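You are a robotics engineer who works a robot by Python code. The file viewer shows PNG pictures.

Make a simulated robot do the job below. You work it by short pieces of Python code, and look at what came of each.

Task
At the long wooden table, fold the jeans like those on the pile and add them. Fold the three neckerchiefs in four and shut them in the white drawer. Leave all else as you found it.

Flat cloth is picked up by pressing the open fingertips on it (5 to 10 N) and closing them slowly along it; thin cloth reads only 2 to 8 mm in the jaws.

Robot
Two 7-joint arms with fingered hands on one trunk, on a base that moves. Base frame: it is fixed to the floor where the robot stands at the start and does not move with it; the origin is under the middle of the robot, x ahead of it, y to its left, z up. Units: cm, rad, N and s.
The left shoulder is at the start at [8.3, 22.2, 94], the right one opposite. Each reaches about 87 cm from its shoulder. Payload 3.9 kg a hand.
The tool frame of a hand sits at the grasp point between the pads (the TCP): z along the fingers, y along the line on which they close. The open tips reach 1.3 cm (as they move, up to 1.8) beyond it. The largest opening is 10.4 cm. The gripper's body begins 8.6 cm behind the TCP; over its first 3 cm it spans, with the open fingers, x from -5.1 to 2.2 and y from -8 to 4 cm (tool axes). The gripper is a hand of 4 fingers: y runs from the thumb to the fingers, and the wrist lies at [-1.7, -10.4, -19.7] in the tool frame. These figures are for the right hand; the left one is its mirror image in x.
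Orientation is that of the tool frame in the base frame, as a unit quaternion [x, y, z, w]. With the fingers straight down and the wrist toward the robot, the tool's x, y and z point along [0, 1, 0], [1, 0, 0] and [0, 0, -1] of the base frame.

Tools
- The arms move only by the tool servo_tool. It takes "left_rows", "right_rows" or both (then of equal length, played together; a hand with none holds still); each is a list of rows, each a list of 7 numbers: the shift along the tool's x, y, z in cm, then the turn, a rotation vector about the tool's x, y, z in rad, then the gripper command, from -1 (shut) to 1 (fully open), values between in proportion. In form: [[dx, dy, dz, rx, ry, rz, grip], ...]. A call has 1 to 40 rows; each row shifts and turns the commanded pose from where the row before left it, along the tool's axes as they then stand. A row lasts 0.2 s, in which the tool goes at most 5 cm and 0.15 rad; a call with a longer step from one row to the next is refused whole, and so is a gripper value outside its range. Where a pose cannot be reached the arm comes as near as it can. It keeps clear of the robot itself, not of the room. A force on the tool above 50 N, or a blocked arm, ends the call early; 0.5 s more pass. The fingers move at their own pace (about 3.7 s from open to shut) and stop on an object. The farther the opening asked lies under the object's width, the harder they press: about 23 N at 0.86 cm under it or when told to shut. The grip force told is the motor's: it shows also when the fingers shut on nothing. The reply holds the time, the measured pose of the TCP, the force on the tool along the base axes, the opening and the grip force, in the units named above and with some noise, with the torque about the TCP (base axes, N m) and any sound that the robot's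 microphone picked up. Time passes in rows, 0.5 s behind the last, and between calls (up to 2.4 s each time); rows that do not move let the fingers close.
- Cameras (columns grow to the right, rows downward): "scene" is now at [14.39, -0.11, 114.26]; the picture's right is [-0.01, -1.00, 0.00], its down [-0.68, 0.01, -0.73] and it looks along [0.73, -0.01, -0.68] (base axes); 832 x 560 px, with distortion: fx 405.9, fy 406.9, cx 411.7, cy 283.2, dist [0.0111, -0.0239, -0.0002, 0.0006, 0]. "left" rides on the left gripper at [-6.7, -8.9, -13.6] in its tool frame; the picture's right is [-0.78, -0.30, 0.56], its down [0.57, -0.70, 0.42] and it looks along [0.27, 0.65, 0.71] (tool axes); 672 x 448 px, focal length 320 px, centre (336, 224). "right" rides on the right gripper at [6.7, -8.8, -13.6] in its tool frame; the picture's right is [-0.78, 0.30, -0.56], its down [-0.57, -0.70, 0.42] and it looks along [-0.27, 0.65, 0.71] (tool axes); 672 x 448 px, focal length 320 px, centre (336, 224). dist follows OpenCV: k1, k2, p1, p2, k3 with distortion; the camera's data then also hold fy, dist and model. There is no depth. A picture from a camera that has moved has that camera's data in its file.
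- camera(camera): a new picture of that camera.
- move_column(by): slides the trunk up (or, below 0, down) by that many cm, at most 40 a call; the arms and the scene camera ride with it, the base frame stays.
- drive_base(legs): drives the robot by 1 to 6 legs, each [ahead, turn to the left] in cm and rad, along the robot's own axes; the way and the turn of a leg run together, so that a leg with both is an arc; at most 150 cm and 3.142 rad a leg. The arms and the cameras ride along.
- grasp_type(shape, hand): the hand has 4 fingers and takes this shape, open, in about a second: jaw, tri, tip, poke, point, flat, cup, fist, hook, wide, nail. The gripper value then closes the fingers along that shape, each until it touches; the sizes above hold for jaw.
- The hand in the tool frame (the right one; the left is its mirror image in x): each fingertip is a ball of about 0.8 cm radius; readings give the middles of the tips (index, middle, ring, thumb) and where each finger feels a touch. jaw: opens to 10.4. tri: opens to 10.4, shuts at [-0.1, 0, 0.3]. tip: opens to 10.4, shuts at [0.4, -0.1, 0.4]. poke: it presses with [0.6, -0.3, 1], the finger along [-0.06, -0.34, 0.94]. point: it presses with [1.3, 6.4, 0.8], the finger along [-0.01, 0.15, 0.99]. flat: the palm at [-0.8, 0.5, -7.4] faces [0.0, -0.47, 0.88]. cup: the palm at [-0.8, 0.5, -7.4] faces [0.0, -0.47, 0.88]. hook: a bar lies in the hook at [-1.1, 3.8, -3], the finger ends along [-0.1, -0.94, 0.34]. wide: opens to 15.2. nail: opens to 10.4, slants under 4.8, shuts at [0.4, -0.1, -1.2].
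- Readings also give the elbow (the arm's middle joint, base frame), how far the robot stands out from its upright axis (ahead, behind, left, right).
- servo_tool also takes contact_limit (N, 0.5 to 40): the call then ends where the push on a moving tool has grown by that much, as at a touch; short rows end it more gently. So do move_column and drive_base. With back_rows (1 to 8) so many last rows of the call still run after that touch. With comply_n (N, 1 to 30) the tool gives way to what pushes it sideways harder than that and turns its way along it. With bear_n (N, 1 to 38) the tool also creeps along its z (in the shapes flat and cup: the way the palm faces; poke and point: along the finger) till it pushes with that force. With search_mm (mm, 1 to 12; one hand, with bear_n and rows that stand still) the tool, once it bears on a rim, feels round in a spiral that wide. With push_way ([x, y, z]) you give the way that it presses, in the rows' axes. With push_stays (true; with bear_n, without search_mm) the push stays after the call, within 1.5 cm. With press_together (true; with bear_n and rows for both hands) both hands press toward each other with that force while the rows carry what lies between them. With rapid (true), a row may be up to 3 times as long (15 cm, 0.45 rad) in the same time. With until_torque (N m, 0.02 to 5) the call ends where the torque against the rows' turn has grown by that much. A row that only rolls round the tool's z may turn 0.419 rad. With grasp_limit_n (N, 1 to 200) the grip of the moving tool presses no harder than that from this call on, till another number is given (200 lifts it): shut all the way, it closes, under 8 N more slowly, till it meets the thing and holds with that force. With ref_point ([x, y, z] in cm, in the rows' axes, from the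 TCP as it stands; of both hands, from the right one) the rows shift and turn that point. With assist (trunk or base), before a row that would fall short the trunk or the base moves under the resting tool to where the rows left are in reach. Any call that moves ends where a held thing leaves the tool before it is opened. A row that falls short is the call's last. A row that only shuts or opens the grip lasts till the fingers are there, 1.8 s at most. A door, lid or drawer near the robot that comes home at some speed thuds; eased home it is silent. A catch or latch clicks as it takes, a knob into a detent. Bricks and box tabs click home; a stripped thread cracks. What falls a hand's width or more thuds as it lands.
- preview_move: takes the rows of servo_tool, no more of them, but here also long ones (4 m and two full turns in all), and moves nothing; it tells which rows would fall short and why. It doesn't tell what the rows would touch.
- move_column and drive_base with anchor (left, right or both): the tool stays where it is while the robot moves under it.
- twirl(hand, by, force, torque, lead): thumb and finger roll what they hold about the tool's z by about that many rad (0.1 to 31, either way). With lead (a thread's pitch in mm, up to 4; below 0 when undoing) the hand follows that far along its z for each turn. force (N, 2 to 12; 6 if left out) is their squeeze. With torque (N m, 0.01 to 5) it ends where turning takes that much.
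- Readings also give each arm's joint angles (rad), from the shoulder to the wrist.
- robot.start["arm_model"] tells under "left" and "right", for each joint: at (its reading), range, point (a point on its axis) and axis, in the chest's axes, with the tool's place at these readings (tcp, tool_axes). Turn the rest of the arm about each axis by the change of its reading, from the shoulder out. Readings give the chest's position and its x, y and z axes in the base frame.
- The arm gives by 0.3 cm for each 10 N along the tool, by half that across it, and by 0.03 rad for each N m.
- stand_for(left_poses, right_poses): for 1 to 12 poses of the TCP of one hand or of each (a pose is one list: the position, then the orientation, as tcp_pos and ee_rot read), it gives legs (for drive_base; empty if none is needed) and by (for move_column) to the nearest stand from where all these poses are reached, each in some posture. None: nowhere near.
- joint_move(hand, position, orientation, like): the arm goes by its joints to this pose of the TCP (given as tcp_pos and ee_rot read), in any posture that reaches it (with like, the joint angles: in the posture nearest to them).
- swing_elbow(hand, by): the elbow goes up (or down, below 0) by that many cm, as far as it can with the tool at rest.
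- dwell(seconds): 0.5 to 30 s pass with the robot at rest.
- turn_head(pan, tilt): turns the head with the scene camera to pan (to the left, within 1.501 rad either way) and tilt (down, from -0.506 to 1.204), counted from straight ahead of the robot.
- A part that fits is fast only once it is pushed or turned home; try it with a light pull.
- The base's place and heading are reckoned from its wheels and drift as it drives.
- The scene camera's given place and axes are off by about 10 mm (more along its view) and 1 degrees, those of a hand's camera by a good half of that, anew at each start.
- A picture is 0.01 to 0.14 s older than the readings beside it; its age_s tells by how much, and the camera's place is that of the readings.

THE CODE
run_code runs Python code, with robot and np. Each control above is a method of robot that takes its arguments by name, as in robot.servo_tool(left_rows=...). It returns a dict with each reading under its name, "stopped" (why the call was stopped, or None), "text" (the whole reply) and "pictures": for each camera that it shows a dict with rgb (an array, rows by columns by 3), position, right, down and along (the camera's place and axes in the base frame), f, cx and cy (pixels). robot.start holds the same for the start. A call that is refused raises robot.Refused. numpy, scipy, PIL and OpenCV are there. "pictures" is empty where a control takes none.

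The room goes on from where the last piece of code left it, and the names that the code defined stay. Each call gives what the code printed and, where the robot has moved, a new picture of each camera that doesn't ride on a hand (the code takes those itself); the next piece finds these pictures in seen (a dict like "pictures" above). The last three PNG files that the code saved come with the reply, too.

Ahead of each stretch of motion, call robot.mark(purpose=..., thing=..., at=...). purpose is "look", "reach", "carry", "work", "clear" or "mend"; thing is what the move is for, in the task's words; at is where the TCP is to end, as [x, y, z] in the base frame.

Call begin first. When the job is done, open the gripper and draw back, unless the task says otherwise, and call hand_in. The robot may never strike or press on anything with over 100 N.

Request:
begin()

```text
The code runs in /workdir/runs/start0.
time: 0.0
left_tcp_pos: [51.33, 20.39, 85.91]
left_ee_rot: [0.708, 0.706, -0.003, -0.003]
left_contact_force: [0.0, 0.0, 0.0]
left_torque: [0.0, 0.0, 0.0]
left_gripper_width: 10.38
left_finger_force: 0.1
left_shape: jaw
left_fingertips: [[-1.16, 5.87, 0.28], [1.05, 5.98, 0.45], [3.51, 6.07, -0.02], [0.03, -6.0, 0.12]]
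left_joint angles: [0.681, 1.105, -0.286, 2.354, 1.019, -1.765, 0.997]
left_elbow: [23.51, 45.7, 86.29]
right_tcp_pos: [54.61, -26.63, 86.93]
right_ee_rot: [0.708, 0.707, -0.002, 0.001]
right_contact_force: [0.0, 0.0, 0.0]
right_torque: [0.0, 0.0, 0.0]
right_gripper_width: 10.38
right_finger_force: 0.1
right_shape: jaw
right_fingertips: [[1.13, 5.95, 0.24], [-1.03, 5.97, 0.4], [-3.45, 5.83, -0.04], [-0.02, -6.0, 0.17]]
right_joint angles: [0.953, 1.576, -0.572, 1.871, -1.707, 1.307, -2.55]
right_elbow: [18.29, -49.12, 98.8]
trunk travel left (down, up): [-38.8, 55.2]
robot x, y, heading: [-0.04, 0.16, 0.001]
stands out: [62.0, 24.0, 53.0, 56.0]
chest position: [0.02, -0.01, 93.51]
chest axes: [[1.0, 0.0, -0.0001], [0.0, 1.0, 0.0], [0.0001, 0.0, 1.0]]
head pan, tilt: [-0.012, 0.754]
at 0 s; pictures: scene
```

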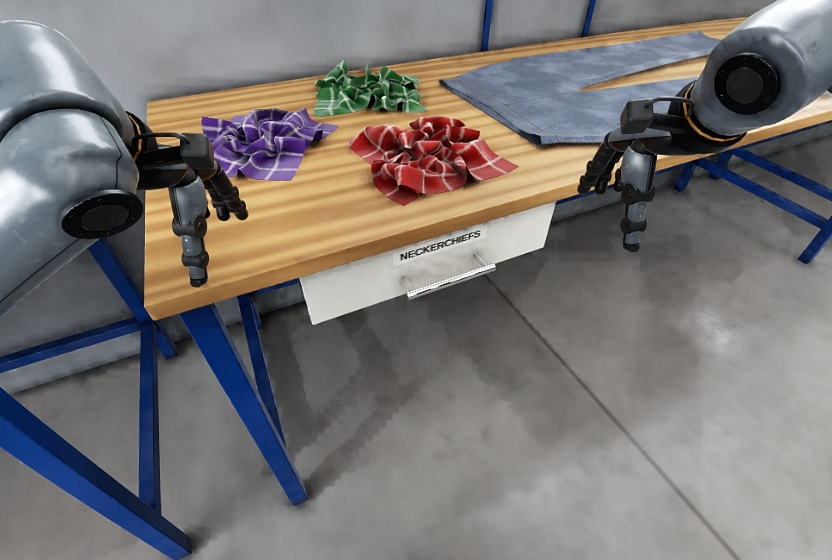

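```python
import json
print(robot.start.keys())
for k,v in robot.start.items():
    if k not in ('pictures','text'): print(k, v)
p=robot.start['pictures']['scene']
print({k:v for k,v in p.items() if k!='rgb'})
from PIL import Image
for c in ('left','right'):
    r=robot.camera(camera=c)
    q=r['pictures'][c]
    print(c,{k:v for k,v in q.items() if k!='rgb'})
    Image.fromarray(q['rgb']).save(f'{c}0.png')
Image.fromarray(p['rgb']).resize((1664,1120),Image.LANCZOS).save('s0.png')
import os; print(os.getcwd(), os.listdir('.'))
```

```text
dict_keys(['stopped', 'text', 'time', 'left_tcp_pos', 'left_ee_rot', 'left_contact_force', 'left_torque', 'left_gripper_width', 'left_finger_force', 'left_shape', 'left_fingertips', 'left_joint angles', 'left_elbow', 'right_tcp_pos', 'right_ee_rot', 'right_contact_force', 'right_torque', 'right_gripper_width', 'right_finger_force', 'right_shape', 'right_fingertips', 'right_joint angles', 'right_elbow', 'trunk travel left (down, up)', 'robot x, y, heading', 'stands out', 'chest position', 'chest axes', 'head pan, tilt', 'pictures', 'arm_model'])
stopped None
time 0.0
left_tcp_pos [51.33, 20.39, 85.91]
left_ee_rot [0.708, 0.706, -0.003, -0.003]
left_contact_force [0.0, 0.0, 0.0]
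left_torque [0.0, 0.0, 0.0]
left_gripper_width 10.38
left_finger_force 0.1
left_shape jaw
left_fingertips [[-1.16, 5.87, 0.28], [1.05, 5.98, 0.45], [3.51, 6.07, -0.02], [0.03, -6.0, 0.12]]
left_joint angles [0.681, 1.105, -0.286, 2.354, 1.019, -1.765, 0.997]
left_elbow [23.51, 45.7, 86.29]
right_tcp_pos [54.61, -26.63, 86.93]
right_ee_rot [0.708, 0.707, -0.002, 0.001]
right_contact_force [0.0, 0.0, 0.0]
right_torque [0.0, 0.0, 0.0]
right_gripper_width 10.38
right_finger_force 0.1
right_shape jaw
right_fingertips [[1.13, 5.95, 0.24], [-1.03, 5.97, 0.4], [-3.45, 5.83, -0.04], [-0.02, -6.0, 0.17]]
right_joint angles [0.953, 1.576, -0.572, 1.871, -1.707, 1.307, -2.55]
right_elbow [18.29, -49.12, 98.8]
trunk travel left (down, up) [-38.8, 55.2]
robot x, y, heading [-0.04, 0.16, 0.001]
stands out [62.0, 24.0, 53.0, 56.0]
chest position [0.02, -0.01, 93.51]
chest axes [[1.0, 0.0, -0.0001], [0.0, 1.0, 0.0], [0.0001, 0.0, 1.0]]
head pan, tilt [-0.012, 0.754]
arm_model {'left': {'at': [0.67998, 1.10549, -0.28711, 2.35497, 1.0191, -1.7647, 0.99571], 'range': [[-1.15192, 2.96706], [-0.40143, 2.56563], [-2.56563, 2.56563], [0.03491, 2.51327], [-2.86234, 2.86234], [-2.00713, 2.00713], [-3.00197, 3.00197]], 'point': [[6.99, 15.36, 0.01], [8.28, 22.17, 0.44], [12.06, 29.53, -2.17], [23.48, 45.75, -7.18], [29.63, 37.87, -1.89], [41.0, 22.1, 12.14], [44.28, 22.09, 7.72]], 'axis': [[0.0, -0.9553, -0.2955], [0.7775, -0.1858, 0.6008], [-0.4356, -0.8481, 0.3015], [0.2149, -0.4232, -0.8802], [-0.3112, 0.8246, -0.4725], [-0.6758, -0.5415, -0.5], [-0.5957, 0.0017, 0.8032]], 'slides': [False, False, False, False, False, False, False], 'tcp': [51.29, 20.39, -7.6], 'tool_axes': [[0.0033, 1.0, 0.0003], [1.0, -0.0033, -0.0077], [-0.0077, 0.0003, -1.0]]}, 'right': {'at': [0.95382, 1.57551, -0.57282, 1.87082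, -1.70763, 1.30812, -2.55062], 'range': [[-1.15192, 2.96706], [-0.40143, 2.56563], [-2.56563, 2.56563], [0.03491, 2.51327], [-2.86234, 2.86234], [-2.00713, 2.00713], [-3.00197, 3.00197]], 'point': [[6.99, -15.35, 0.01], [8.66, -22.05, 0.84], [10.72, -30.41, 1.89], [18.23, -49.13, 5.32], [28.42, -45.77, 8.91], [44.19, -28.2, 13.11], [47.49, -28.23, 8.72]], 'axis': [[0.0, -0.9553, 0.2955], [-0.5785, -0.241, -0.7793], [0.2374, -0.9637, 0.1219], [-0.3422, 0.0344, 0.939], [0.7983, 0.5377, 0.2713], [-0.4442, 0.8299, -0.3377], [0.6, -0.0043, -0.8]], 'slides': [False, False, False, False, False, False, False], 'tcp': [54.59, -26.62, -6.57], 'tool_axes': [[0.0019, 1.0, -0.004], [1.0, -0.0019, -0.0022], [-0.0022, -0.004, -1.0]]}}
{'position': array([ 1.4390e+01, -1.1000e-01,  1.1426e+02]), 'right': array([-0.0119, -0.9999,  0.    ]), 'down': array([-0.6846,  0.0082, -0.7289]), 'along': array([ 0.7288, -0.0087, -0.6847]), 'f': 405.9, 'cx': 411.7, 'cy': 283.2, 'fy': 406.9, 'dist': array([ 0.0111, -0.0239, -0.0002,  0.0006,  0.    ]), 'model': 'radial', 'age_s': 0.024}
left {'position': array([42.62, 13.71, 99.67]), 'right': array([-0.3028, -0.7751, -0.5547]), 'down': array([-0.7033,  0.5745, -0.4187]), 'along': array([ 0.6432,  0.2633, -0.719 ]), 'f': 320.2, 'cx': 336.0, 'cy': 224.0, 'age_s': 0.056}
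right {'position': array([ 45.71, -19.89, 100.59]), 'right': array([ 0.2967, -0.7737,  0.5597]), 'down': array([-0.7031, -0.5736, -0.4201]), 'along': array([ 0.6462, -0.269 , -0.7143]), 'f': 320.2, 'cx': 336.0, 'cy': 224.0, 'age_s': 0.041}
/workdir/runs/start0 ['now.json', '.link', 's0.png', 'left0.png', '.new', '.mark', '.shown', 'right0.png', 'printed.txt', 'pics']
at 0 s; pictures: left0.png, right0.png, s0.png
```

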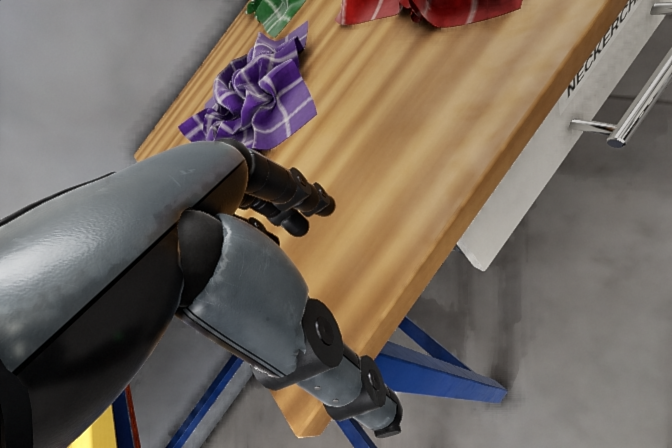

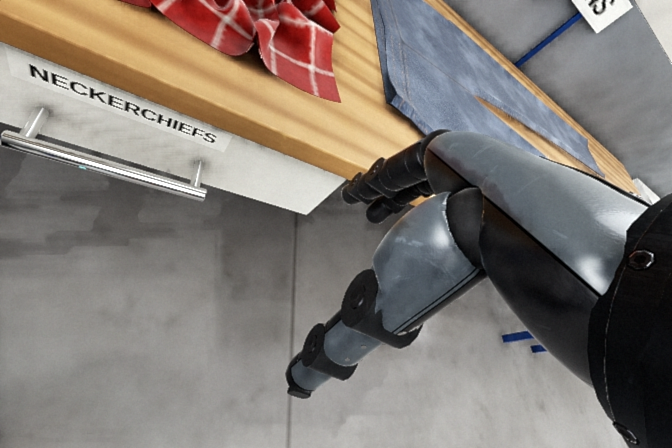

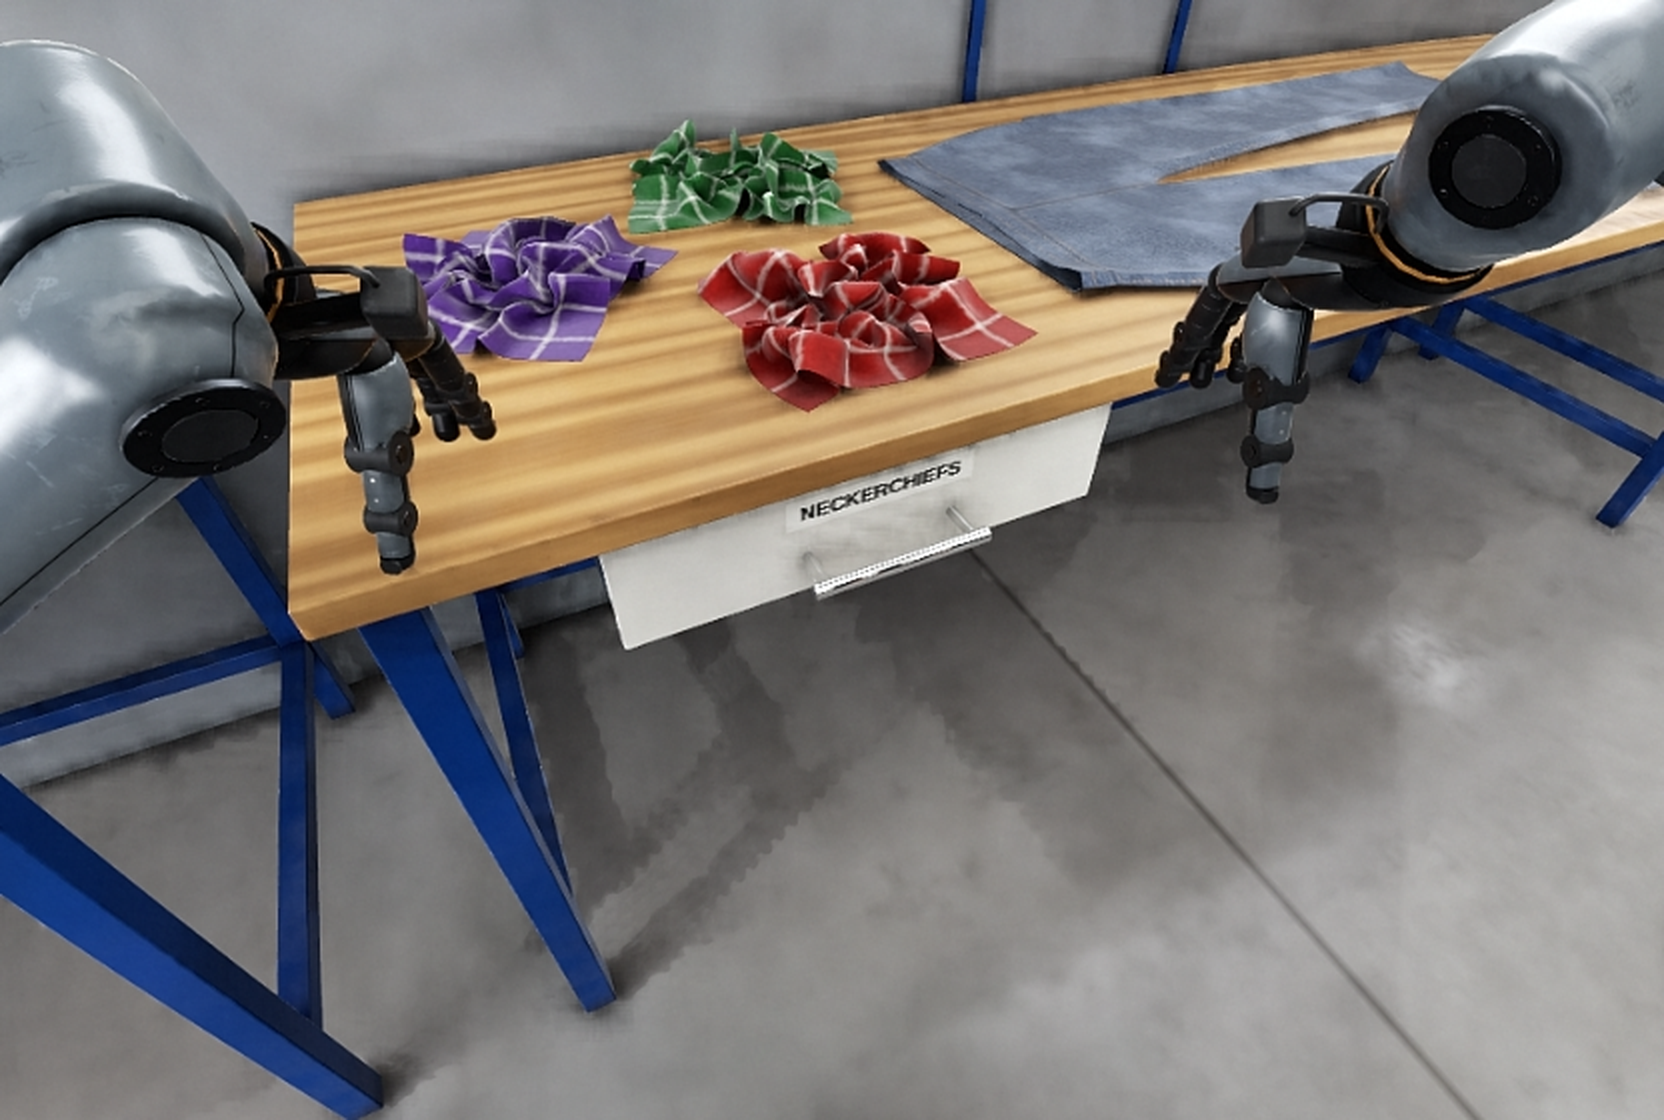

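```python
import cv2, numpy as np
from PIL import Image, ImageDraw
from scipy.spatial.transform import Rotation as Rot, Slerp
np.set_printoptions(precision=2, suppress=True, linewidth=160)
def Kof(p):
    return np.array([[p['f'],0,p['cx']],[0,p.get('fy',p['f']),p['cy']],[0,0,1.]])
def ray(p,u,v):
    d=np.array(p.get('dist',np.zeros(5)),float)
    x=cv2.undistortPoints(np.array([[[u,v]]],float),Kof(p),d)[0,0]
    r=x[0]*np.array(p['right'])+x[1]*np.array(p['down'])+np.array(p['along'])
    return np.array(p['position'],float), r/np.linalg.norm(r)
def onz(p,u,v,z):
    o,r=ray(p,u,v); return o+r*(z-o[2])/r[2]
def proj(p,P):
    P=np.atleast_2d(np.array(P,float))-np.array(p['position'])
    c=np.stack([P@p['right'],P@p['down'],P@p['along']],1)
    d=np.array(p.get('dist',np.zeros(5)),float)
    x=c[:,0]/c[:,2];y=c[:,1]/c[:,2];r2=x*x+y*y
    k=1+d[0]*r2+d[1]*r2**2+d[4]*r2**3
    xd=x*k+2*d[2]*x*y+d[3]*(r2+2*x*x); yd=y*k+d[2]*(r2+2*y*y)+2*d[3]*x*y
    out=np.stack([p['f']*xd+p['cx'],p.get('fy',p['f'])*yd+p['cy']],1)
    out[(c[:,2]<=0.1)|(r2>2.6)]=-1e4
    return out
def tri(*obs):
    A=np.zeros((3,3));b=np.zeros(3);R=[]
    for p,u,v in obs:
        o,r=ray(p,u,v);M=np.eye(3)-np.outer(r,r);A+=M;b+=M@o;R.append((o,M))
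    X=np.linalg.solve(A,b)
    return X,[round(float(np.linalg.norm(M@(X-o))),2) for o,M in R]
def cam(c):
    return robot.camera(camera=c)['pictures'][c]
def save(p,name,box=None,s=2):
    im=Image.fromarray(p['rgb'])
    if box: im=im.crop(box)
    im=im.resize((int(im.width*s),int(im.height*s)),Image.LANCZOS); im.save(name)
S0=robot.start['pictures']['scene']; L0=cam('left'); R0=cam('right')
print(tri((S0,147,101.5),(L0,135,157)))
print(tri((S0,314,325),(L0,483,271)))
print(tri((S0,518,166),(R0,341,102)))
print(tri((S0,543,247),(R0,307,214)))
print(tri((S0,292,180),(L0,317,115)))
print(tri((S0,339,125),(L0,308,23)))
robot.mark(purpose='look',thing='jeans and pile',at=[54.6,-26.6,86.9])
r=robot.turn_head(pan=-0.8,tilt=0.45)
print(r['text'][-600:])
S1=cam('scene'); save(S1,'a.png')
```

```text
(array([140.67,  77.15,  71.13]), [0.43, 0.43])
(array([54.55, 13.71, 68.4 ]), [0.31, 0.31])
(array([ 90.46, -22.78,  74.56]), [0.49, 0.49])
(array([ 78.7 , -28.3 ,  62.82]), [0.97, 0.97])
(array([68.62, 16.95, 84.15]), [0.15, 0.15])
(array([90.47, 12.56, 82.85]), [0.7, 0.7])
force: [-0.1, 0.1, -0.1]
right_torque: [-0.01, -0.02, -0.01]
right_gripper_width: 10.38
right_finger_force: 0.1
right_shape: jaw
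right_fingertips: [[1.13, 5.95, 0.24], [-1.03, 5.97, 0.4], [-3.45, 5.83, -0.04], [-0.02, -6.0, 0.17]]
right_joint angles: [0.953, 1.576, -0.572, 1.871, -1.707, 1.307, -2.55]
right_elbow: [18.29, -49.12, 98.8]
trunk travel left (down, up): [-38.8, 55.2]
robot x, y, heading: [-0.04, 0.16, 0.001]
stands out: [62.0, 24.0, 53.0, 56.0]
chest position: [0.01, -0.01, 93.51]
chest axes: [[1.0, 0.0, -0.0001], [0.0, 1.0, 0.0], [0.0001, 0.0, 1.0]]
head pan, tilt: [-0.799, 0.452]
at 2 s; pictures: scene, a.png
```

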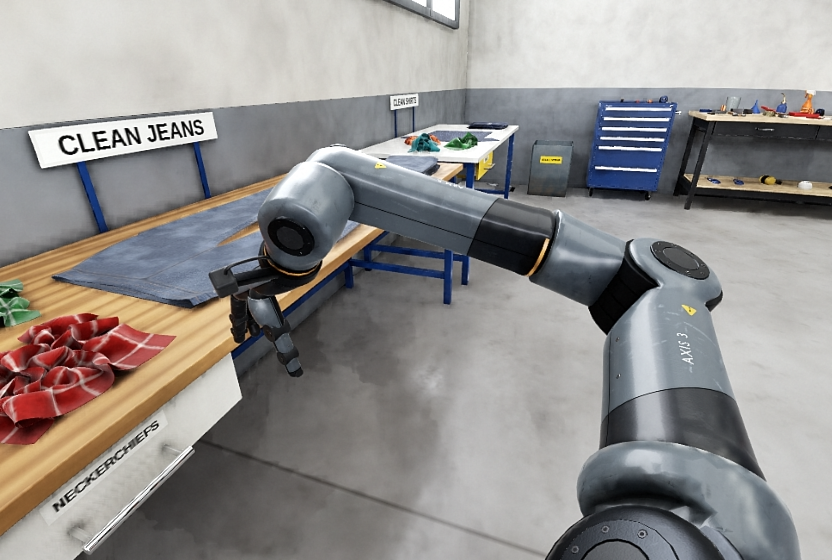

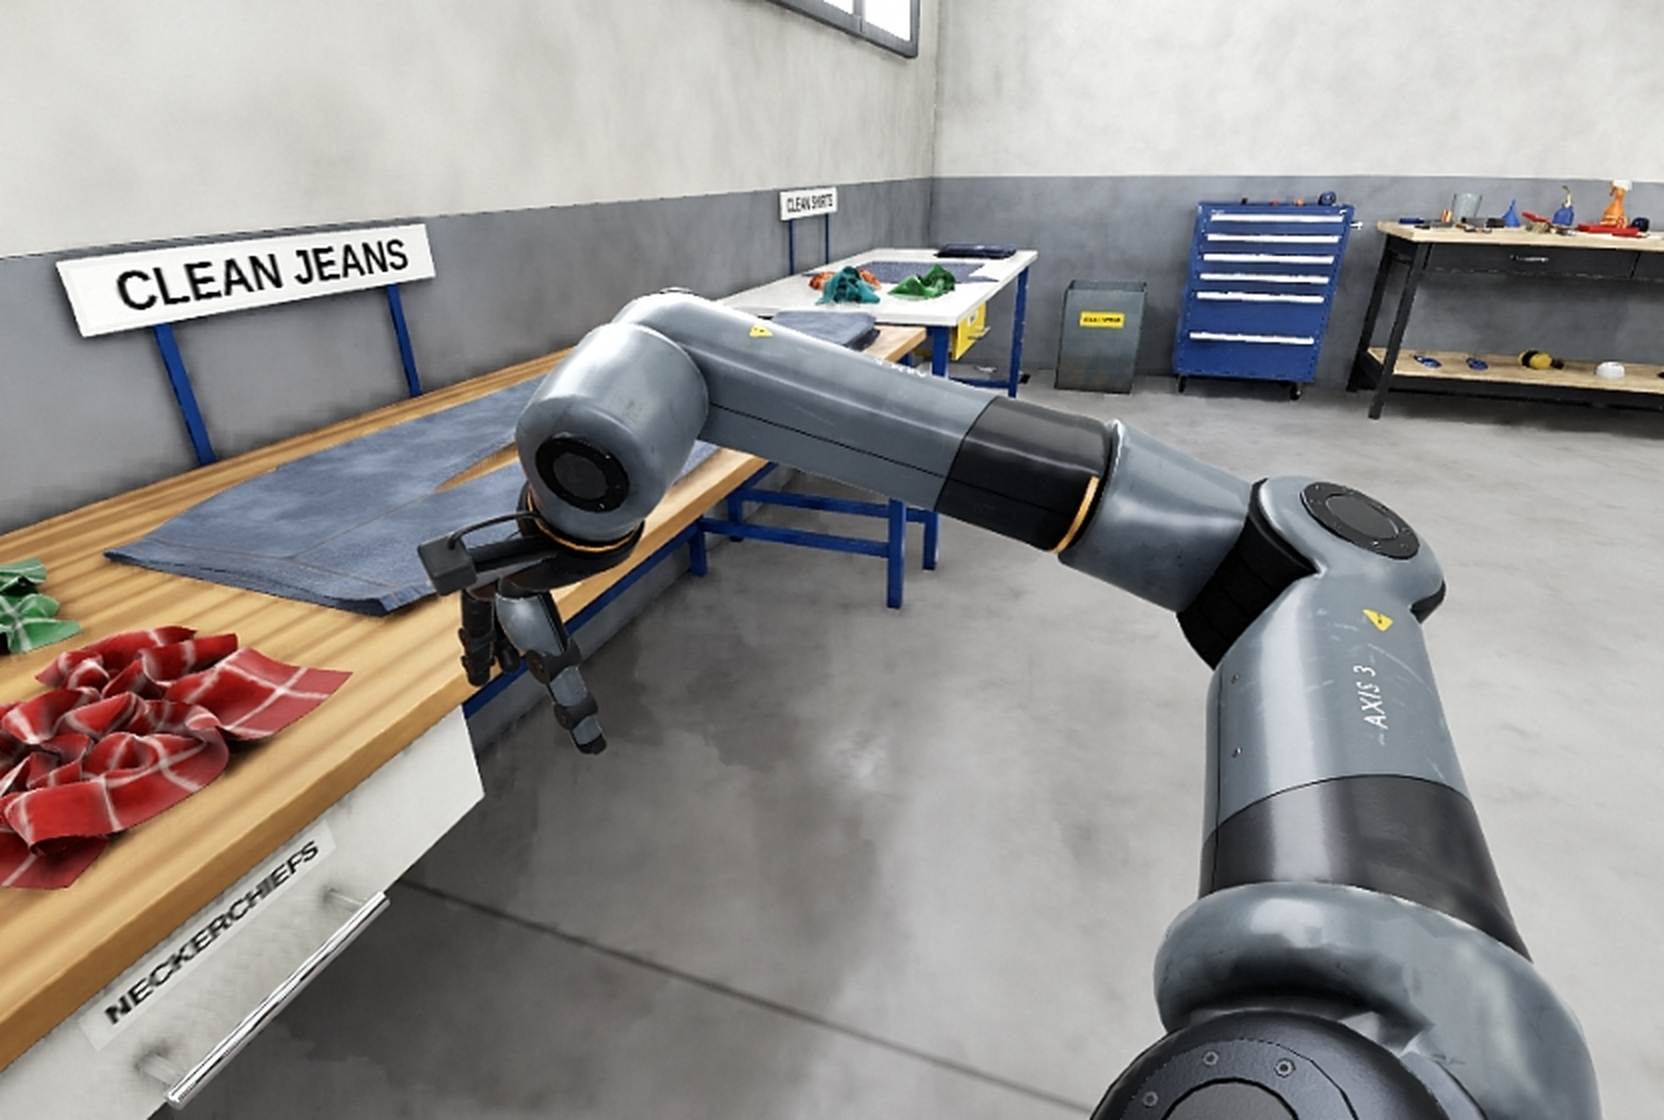

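```python
for z in (72,74,76,78):
    pts=[onz(S0,*q,z) for q in [(144.5,306),(147,101.5),(300,261),(550,187.5),(740,18),(800,119)]]
    print(z,[list(np.round(q[:2],1)) for q in pts])
    print('   S1',[list(np.round(onz(S1,*q,z)[:2],1)) for q in [(463,165),(0,514),(230,333),(0,267),(280,175)]])
    print('   L0',[list(np.round(onz(L0,*q,z)[:2],1)) for q in [(135,157),(271,397),(600,10)]])
    print('   R0',[list(np.round(onz(R0,*q,z)[:2],1)) for q in [(341,102),(0,18),(340,160)]], onz(S0,518,166,z), onz(S1,176,336,z))
def topview(p,z,x0,x1,y0,y1,s=5,T=None):
    # picture: up = +x, right = -y
    xs=np.arange(x1,x0,-1/s); ys=np.arange(y1,y0,-1/s)
    X,Y=np.meshgrid(xs,ys,indexing='ij')
    P=np.stack([X.ravel(),Y.ravel(),np.full(X.size,z)],1)
    if T is not None: P=T(P)
    uv=proj(p,P).reshape(X.shape+(2,)).astype(np.float32)
    return cv2.remap(p['rgb'],uv[...,0],uv[...,1],cv2.INTER_CUBIC)
Image.fromarray(topview(S0,75,30,220,-200,90,5)).save('a.png')
Image.fromarray(topview(S1,75,30,220,-250,40,5)).save('b.png')
```

```text
72 [[np.float64(55.1), np.float64(37.8)], [np.float64(137.4), np.float64(75.6)], [np.float64(64.8), np.float64(17.3)], [np.float64(87.3), np.float64(-29.0)], [np.float64(259.6), np.float64(-174.8)], [np.float64(123.6), np.float64(-107.8)]]
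   S1 [[np.float64(173.9), np.float64(-220.1)], [np.float64(68.8), np.float64(5.3)], [np.float64(87.9), np.float64(-31.9)], [np.float64(168.4), np.float64(-0.4)], [np.float64(228.1), np.float64(-122.5)]]
   L0 [[np.float64(138.4), np.float64(75.2)], [np.float64(53.4), np.float64(38.0)], [np.float64(69.3), np.float64(-9.7)]]
   R0 [[np.float64(93.9), np.float64(-23.2)], [np.float64(67.5), np.float64(5.4)], [np.float64(82.0), np.float64(-27.4)]] [ 96.45 -24.34  72.  ] [ 94.58 -23.82  72.  ]
74 [[np.float64(53.1), np.float64(36.0)], [np.float64(131.6), np.float64(72.0)], [np.float64(62.4), np.float64(16.5)], [np.float64(83.8), np.float64(-27.6)], [np.float64(248.0), np.float64(-166.5)], [np.float64(118.5), np.float64(-102.7)]]
   S1 [[np.float64(166.8), np.float64(-210.7)], [np.float64(66.3), np.float64(4.7)], [np.float64(84.5), np.float64(-30.8)], [np.float64(161.5), np.float64(-0.7)], [np.float64(218.6), np.float64(-117.4)]]
   L0 [[np.float64(131.5), np.float64(70.8)], [np.float64(52.6), np.float64(36.2)], [np.float64(67.3), np.float64(-8.0)]]
   R0 [[np.float64(90.5), np.float64(-22.9)], [np.float64(66.0), np.float64(3.6)], [np.float64(79.4), np.float64(-26.9)]] [ 92.57 -23.19  74.  ] [ 90.95 -23.1   74.  ]
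76 [[np.float64(51.2), np.float64(34.2)], [np.float64(125.8), np.float64(68.5)], [np.float64(60.0), np.float64(15.7)], [np.float64(80.4), np.float64(-26.2)], [np.float64(236.4), np.float64(-158.3)], [np.float64(113.3), np.float64(-97.6)]]
   S1 [[np.float64(159.7), np.float64(-201.3)], [np.float64(63.8), np.float64(4.2)], [np.float64(81.2), np.float64(-29.8)], [np.float64(154.6), np.float64(-1.1)], [np.float64(209.1), np.float64(-112.4)]]
   L0 [[np.float64(124.6), np.float64(66.3)], [np.float64(51.9), np.float64(34.5)], [np.float64(65.4), np.float64(-6.3)]]
   R0 [[np.float64(87.1), np.float64(-22.7)], [np.float64(64.5), np.float64(1.9)], [np.float64(76.9), np.float64(-26.4)]] [ 88.68 -22.05  76.  ] [ 87.32 -22.38  76.  ]
78 [[np.float64(49.3), np.float64(32.4)], [np.float64(120.0), np.float64(64.9)], [np.float64(57.6), np.float64(14.8)], [np.float64(76.9), np.float64(-24.9)], [np.float64(224.7), np.float64(-150.0)], [np.float64(108.1), np.float64(-92.5)]]
   S1 [[np.float64(152.5), np.float64(-192.0)], [np.float64(61.3), np.float64(3.6)], [np.float64(77.9), np.float64(-28.7)], [np.float64(147.8), np.float64(-1.4)], [np.float64(199.6), np.float64(-107.3)]]
   L0 [[np.float64(117.6), np.float64(61.9)], [np.float64(51.1), np.float64(32.7)], [np.float64(63.5), np.float64(-4.7)]]
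   R0 [[np.float64(83.8), np.float64(-22.5)], [np.float64(63.0), np.float64(0.1)], [np.float64(74.4), np.float64(-25.8)]] [ 84.8 -20.9  78. ] [ 83.69 -21.66  78.  ]
at 2 s; pictures: a.png, b.png
```

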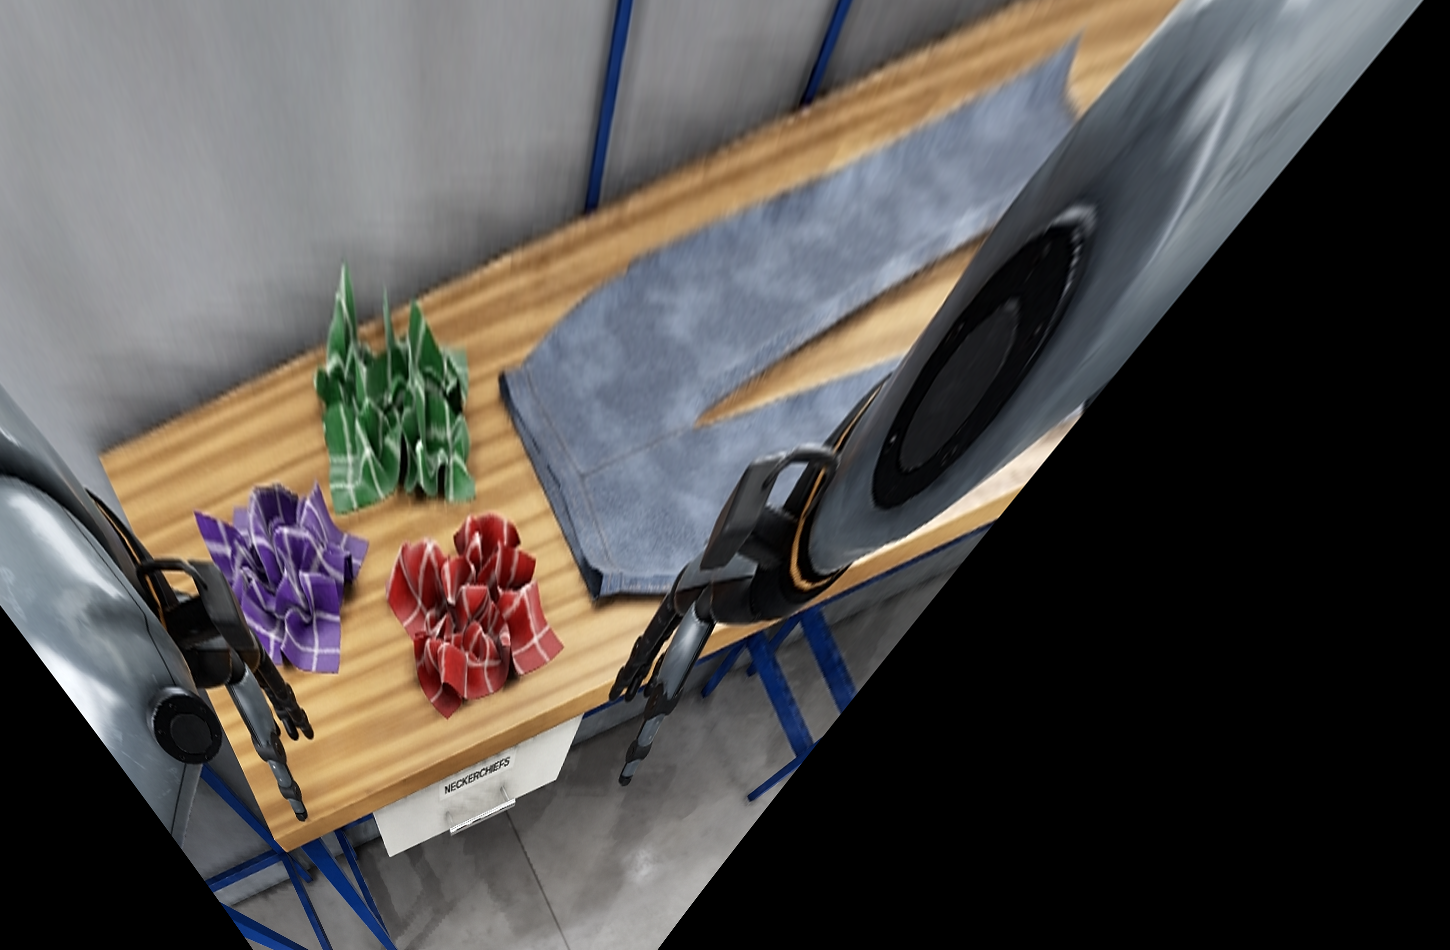

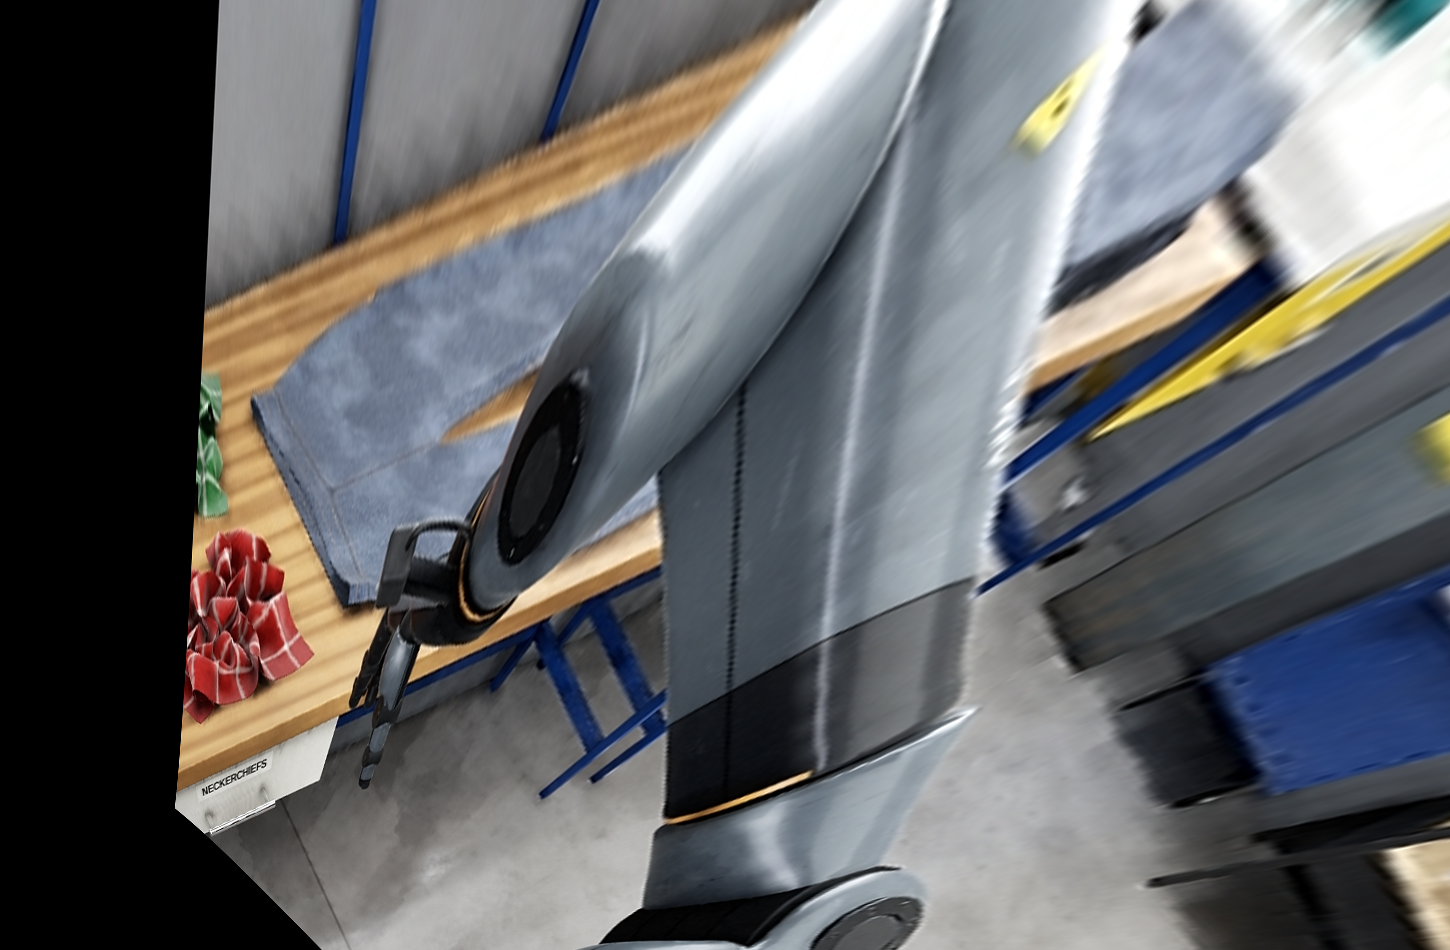

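```python
TH=0.432; TO=np.array([52.3,35.2]); ZT=74.7
def t2b(P):
    P=np.array(P,float); c,s=np.cos(TH),np.sin(TH); Q=P.copy()
    Q[...,0]=TO[0]+c*P[...,0]-s*P[...,1]; Q[...,1]=TO[1]+s*P[...,0]+c*P[...,1]; return Q
def b2t(P):
    P=np.array(P,float); c,s=np.cos(TH),np.sin(TH); Q=P.copy(); dx=P[...,0]-TO[0]; dy=P[...,1]-TO[1]
    Q[...,0]=c*dx+s*dy; Q[...,1]=-s*dx+c*dy; return Q
def simlegs(pose,legs):
    x,y,h=pose
    for d,t in legs:
        if abs(t)<1e-6: x+=d*np.cos(h); y+=d*np.sin(h)
        else:
            R=d/t; x+=R*(np.sin(h+t)-np.sin(h)); y-=R*(np.cos(h+t)-np.cos(h)); h+=t
    return np.array([x,y,h])
print(b2t([0,0]))
for nm,q in dict(wn=(541,145),wf=(440,81),hemf=(700,31),crotch=(580,91)).items(): print(nm,b2t(onz(S0,*q,ZT)))
print('pile',b2t(onz(S1,430,174,ZT)),b2t(onz(S1,441,166,ZT)),'end',b2t(onz(S1,463,165,ZT)))
from scipy.optimize import least_squares
goal=np.r_[t2b([-42,-128]),TH]
f=lambda v:(simlegs([0,0,0],[[15,v[0]],[v[1],0],[25,v[2]]])-goal)*[1,1,50]
v=least_squares(f,[-1,90,1.4]).x; print(v,goal)
legs=[[15,float(v[0])],[float(v[1]),0],[25,float(v[2])]]
for i in range(1,4): q=simlegs([0,0,0],legs[:i]); print(b2t(q[:2]),q[2]-TH)
```

```text
[-62.23 -10.07]
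wn [ 16.9  -79.45  74.7 ]
wf [ 65.28 -80.07  74.7 ]
hemf [  77.99 -213.45   74.7 ]
crotch [  40.38 -111.98   74.7 ]
pile [  10.6  -234.48   74.7 ] [  11.6  -259.66   74.7 ] end [   0.11 -267.23   74.7 ]
[-1.17 89.84  1.6 ] [ 67.75 -98.63   0.43]
[-54.79 -22.11] -1.6020794612855174
[ -57.6  -111.91] -1.6020794612855174
[ -42. -128.] -5.551115123125783e-17
at 2 s; pictures: none, as the robot has not moved
```

```python
goal=np.r_[t2b([-42,-140]),TH]
v=least_squares(lambda v:(simlegs([0,0,0],[[12,v[0]],[v[1],0],[25,v[2]]])-goal)*[1,1,50],[-1,90,1.4]).x
legs=[[12,float(v[0])],[float(v[1]),0],[25,float(v[2])]]
ST={}
def keep(r):
    ST.update({k:v for k,v in r.items() if k not in('pictures','text')}); ST['text']=r['text']; return r
def brief(r=None):
    r=r or ST
    print('t',r['time'],'stopped',r['stopped'],'base',b2t(np.array(r['robot x, y, heading'][:2])),round(r['robot x, y, heading'][2]-TH,3),'chest z',r['chest position'][2])
    for h in('left','right'):
        print(' ',h,b2t(r[h+'_tcp_pos']),'F',r[h+'_contact_force'],'w',r[h+'_gripper_width'],'gf',r[h+'_finger_force'],'elbow',b2t(r[h+'_elbow']),'q',r[h+'_joint angles'])
    t=r.get('text','')
    for l in t.split('\n'):
        if any(w in l.lower() for w in('sound','touch','short','heard','mean')): print('  >',l)
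robot.mark(purpose='reach',thing='jeans',at=[float(x) for x in t2b([12,-166,87])])
r=keep(robot.move_column(by=28,anchor='both')); brief()
r=keep(robot.drive_base(legs=legs)); brief()
r=keep(robot.turn_head(pan=0,tilt=0.75))
print(r['text'])
```

```text
t 6.0 stopped None base [-62.2   -9.91] -0.431 chest z 121.35
  left [ -7.1  -13.07  85.84] F [0.2, 0.3, 0.1] w 10.38 gf 0.0 elbow [-29.92  24.71 104.9 ] q [0.22, 0.991, -0.712, 2.166, 0.321, -1.192, 1.044]
  right [-23.8  -57.17  86.84] F [0.0, 0.0, -0.2] w 10.38 gf 0.0 elbow [-65.5  -62.29 117.21] q [0.602, 1.358, -0.843, 1.854, -2.248, 0.866, -2.316]
t 18.2 stopped None base [ -40.52 -138.05] 0.0 chest z 121.33
  left [  10.67 -117.61   85.9 ] F [-0.3, 0.2, 0.0] w 10.38 gf 0.1 elbow [-25.97 -92.85 104.9 ] q [0.218, 0.991, -0.71, 2.169, 0.323, -1.194, 1.044]
  right [  13.95 -164.57   86.93] F [-0.2, 0.2, -0.2] w 10.38 gf 0.1 elbow [ -21.69 -186.79  117.2 ] q [0.604, 1.358, -0.843, 1.855, -2.246, 0.869, -2.316]
  > cut short: leg 3
time: 19.8
left_tcp_pos: [111.23, -67.11, 85.88]
left_ee_rot: [0.54, 0.842, -0.004, -0.002]
left_contact_force: [-0.2, 0.3, 0.1]
left_torque: [-0.03, -0.02, -0.03]
left_gripper_width: 10.38
left_finger_force: 0.1
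left_shape: jaw
left_fingertips: [[-1.16, 5.87, 0.28], [1.05, 5.98, 0.45], [3.51, 6.07, -0.02], [0.03, -6.0, 0.12]]
left_joint angles: [0.218, 0.991, -0.71, 2.169, 0.323, -1.194, 1.044]
left_elbow: [67.59, -59.99, 104.9]
right_tcp_pos: [133.89, -108.38, 86.93]
right_ee_rot: [0.54, 0.842, -0.004, 0.003]
right_contact_force: [-0.2, 0.3, -0.1]
right_torque: [-0.04, -0.02, -0.03]
right_gripper_width: 10.38
right_finger_force: 0.1
right_shape: jaw
right_fingertips: [[1.13, 5.95, 0.24], [-1.03, 5.97, 0.4], [-3.47, 5.99, 0.05], [-0.02, -6.0, 0.17]]
right_joint angles: [0.604, 1.358, -0.841, 1.855, -2.246, 0.867, -2.316]
right_elbow: [110.81, -143.51, 117.2]
trunk travel left (down, up): [-66.6, 27.4]
robot x, y, heading: [73.3, -107.13, 0.432]
stands out: [62.0, 24.0, 53.0, 56.0]
chest position: [73.19, -107.11, 121.33]
chest axes: [[0.9079, 0.4192, -0.0001], [-0.4192, 0.9079, 0.0], [0.0001, 0.0, 1.0]]
head pan, tilt: [0.0, 0.749]
at 20 s; pictures: scene
```

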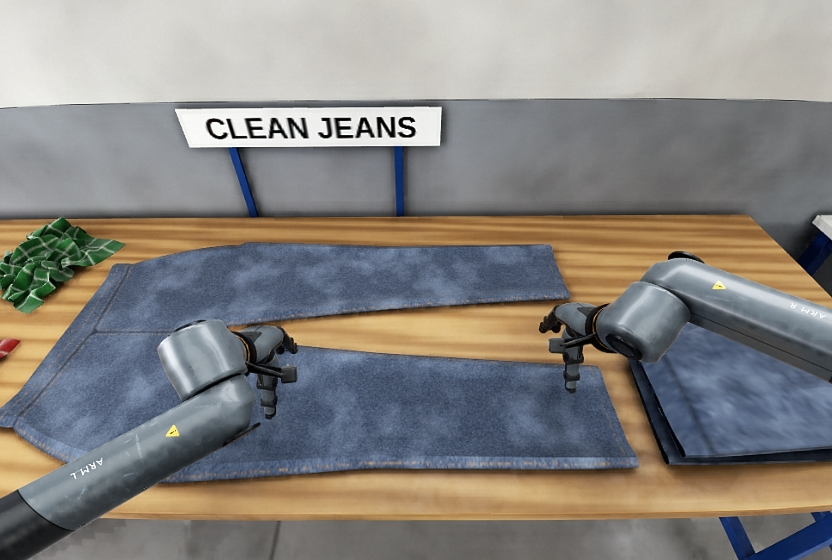

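```python
LOG=[]
def keep(r):
    ST.update({k:v for k,v in r.items() if k not in('pictures','text')}); ST['text']=r['text']; LOG.append(r['text']); return r
def tv(p,z,a0,a1,b0,b1,s=6,grid=10,name=None):
    im=Image.fromarray(topview(p,z,a0,a1,b0,b1,s,T=t2b)); d=ImageDraw.Draw(im)
    if grid:
        for a in range(int(np.ceil(a0/grid))*grid,int(a1)+1,grid):
            d.text((2,(a1-a)*s-5),str(a),fill=(255,255,0))
            for b in range(int(np.ceil(b0/grid))*grid,int(b1)+1,grid):
                x=(b1-b)*s;y=(a1-a)*s; d.line([x-3,y,x+3,y],fill=(255,255,0)); d.line([x,y-3,x,y+3],fill=(255,255,0))
        for b in range(int(np.ceil(b0/grid))*grid,int(b1)+1,grid): d.text(((b1-b)*s-10,2),str(b),fill=(255,255,0))
    if name: im.save(name)
    return im
S2=cam('scene'); R2=cam('right'); L2=cam('left')
tv(S2,ZT,-10,95,-280,-50,7,name='a.png')
robot.mark(purpose='look',thing='pile of jeans',at=ST['right_tcp_pos'])
r=keep(robot.turn_head(pan=-0.85,tilt=0.75))
S3=cam('scene'); save(S3,'b.png'); save(R2,'c.png',s=1.5)
```

```text
at 21 s; pictures: scene, a.png, b.png, c.png
```

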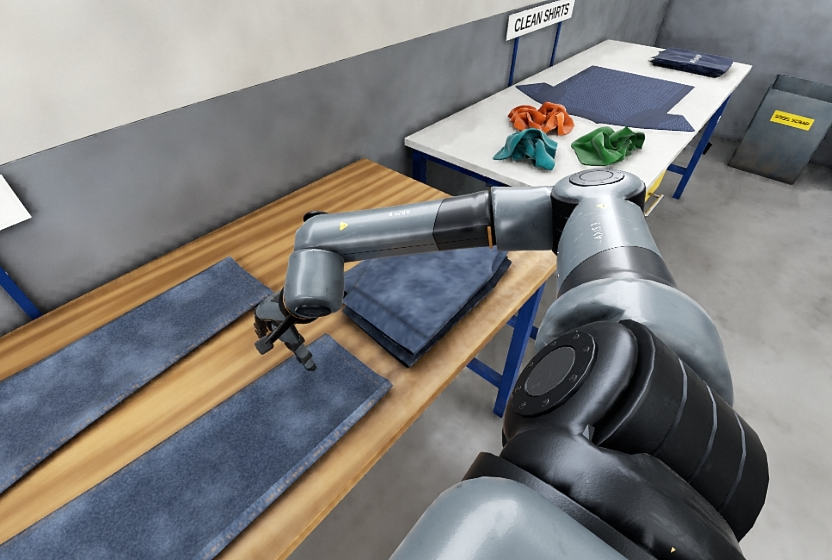

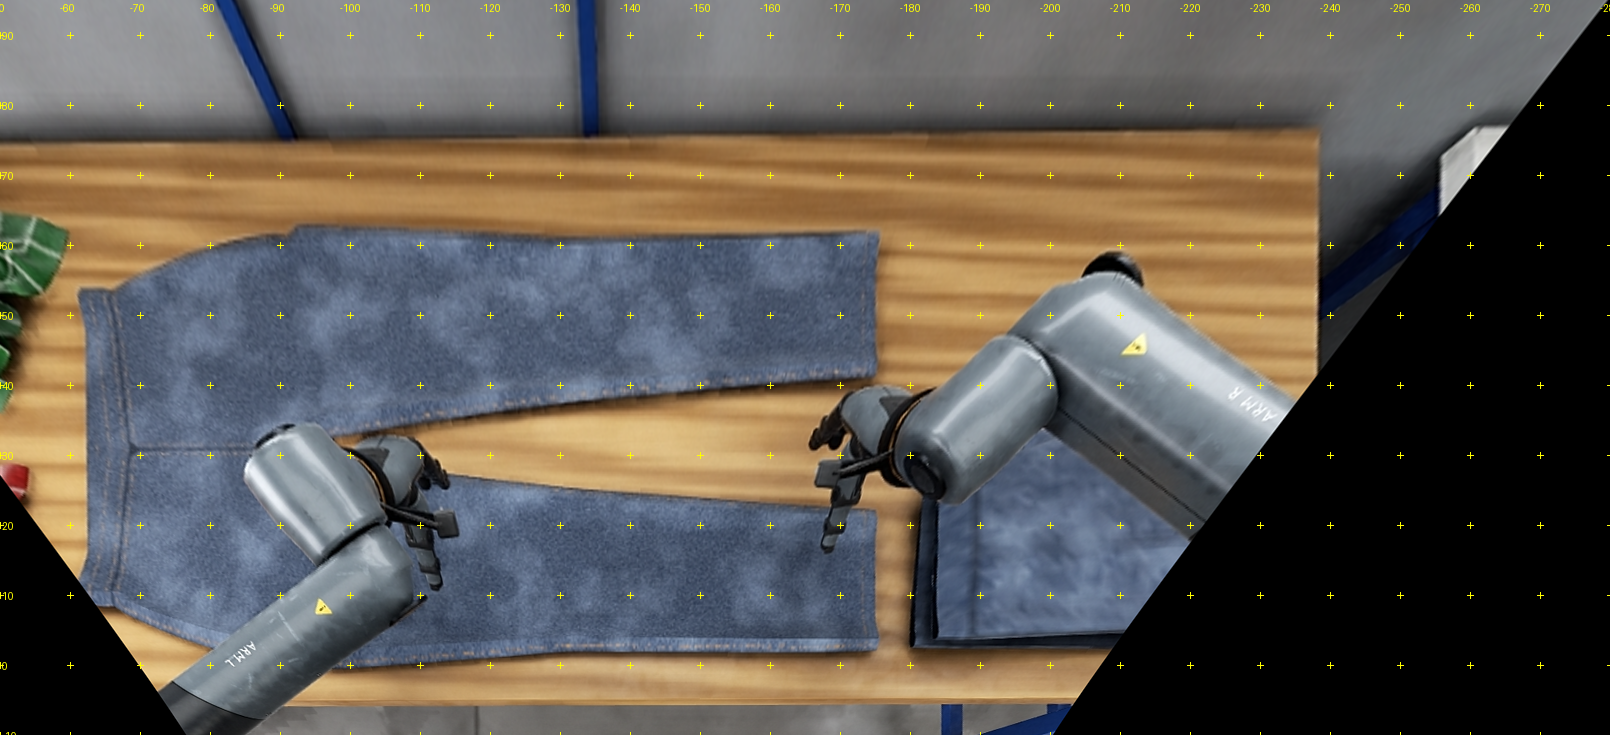

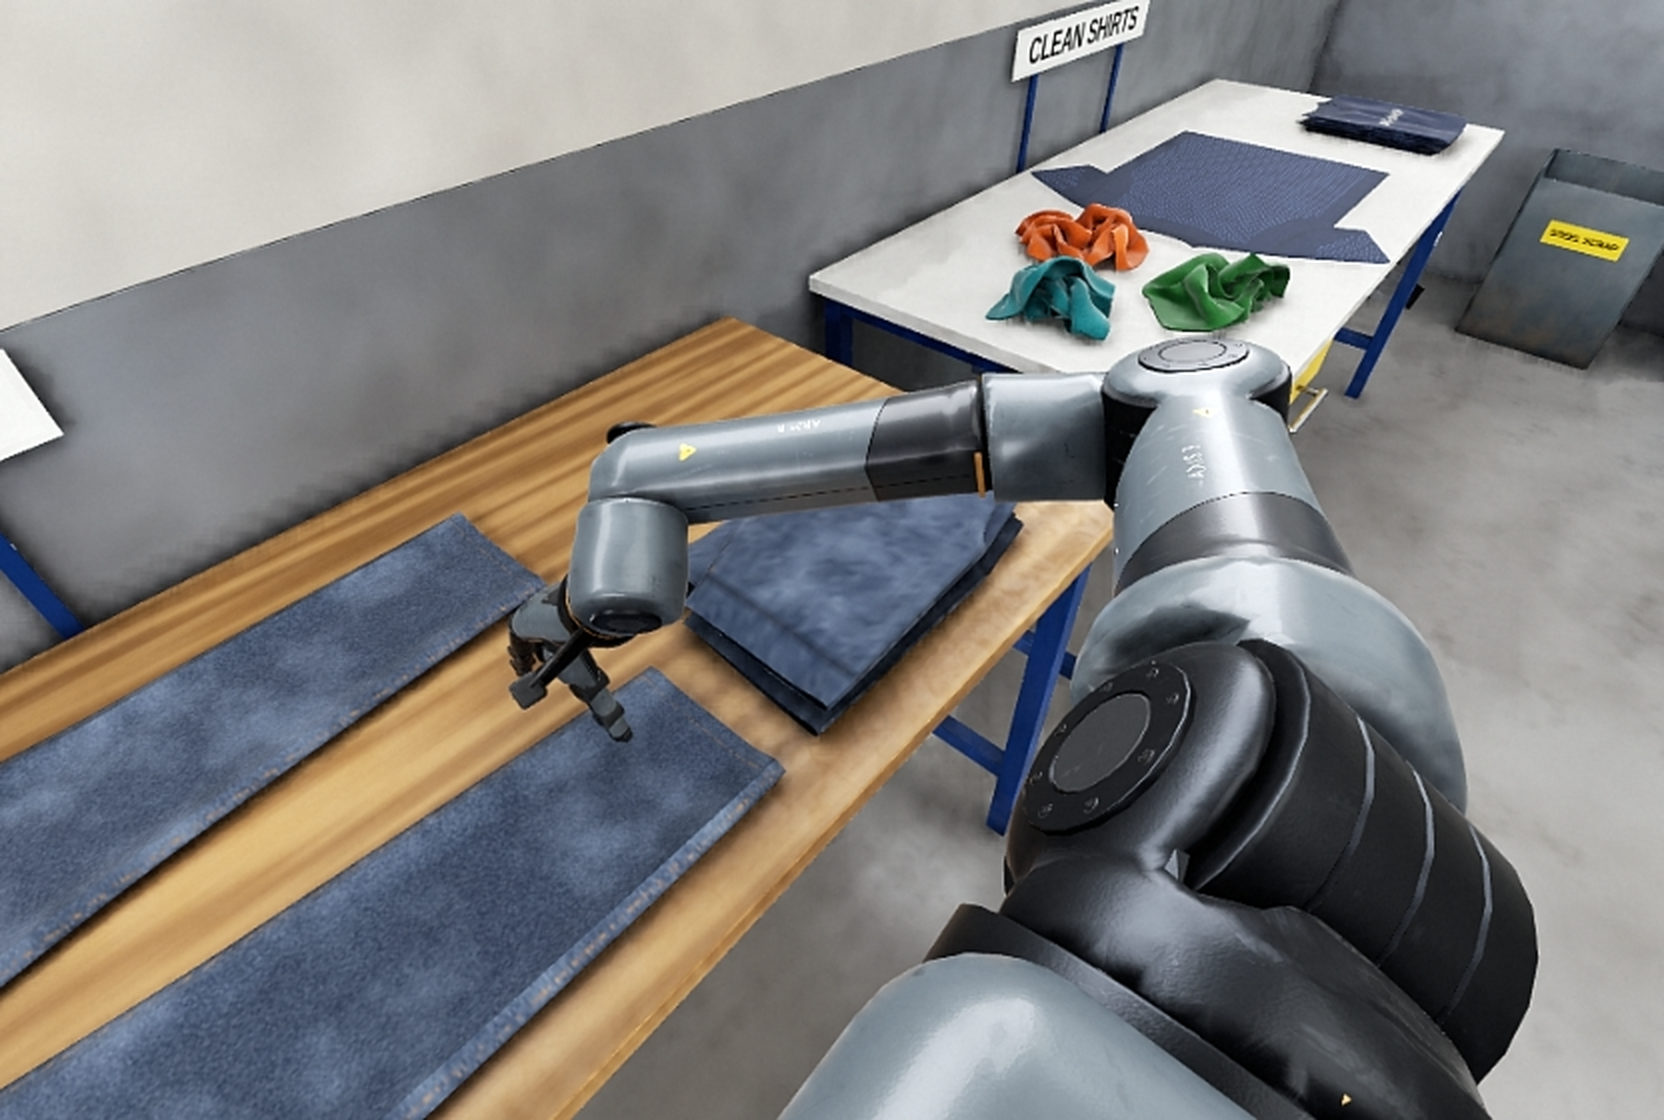

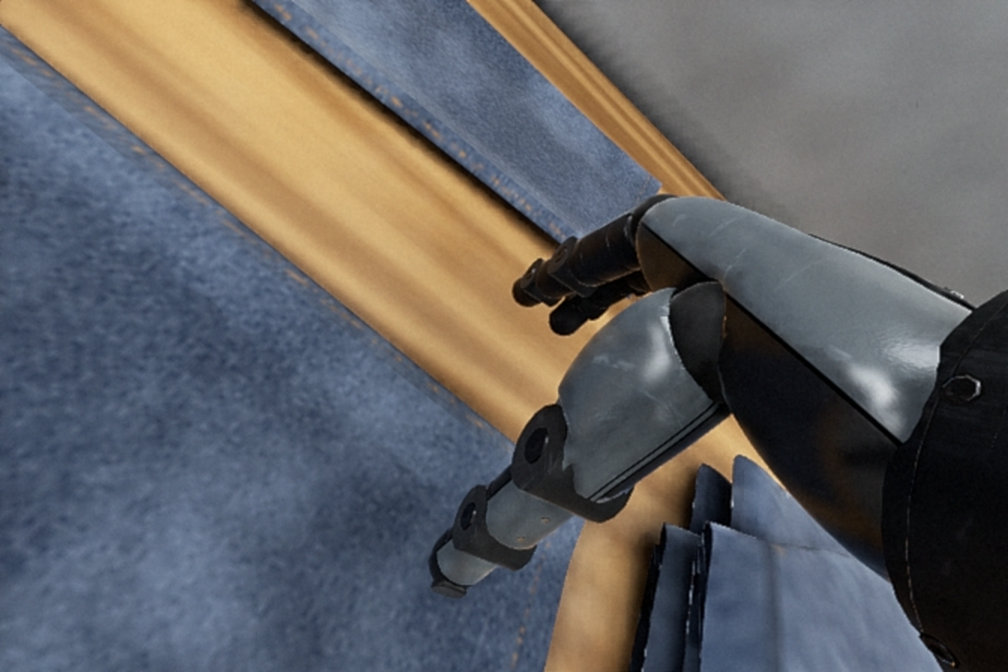

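```python
save(S3,'a.png',box=(330,230,530,380),s=7)
save(R2,'b.png',box=(400,280,620,448),s=6)
tv(S3,ZT+4,-10,60,-245,-165,12,name='c.png')
```

```text
at 21 s; pictures: a.png, b.png, c.png
```

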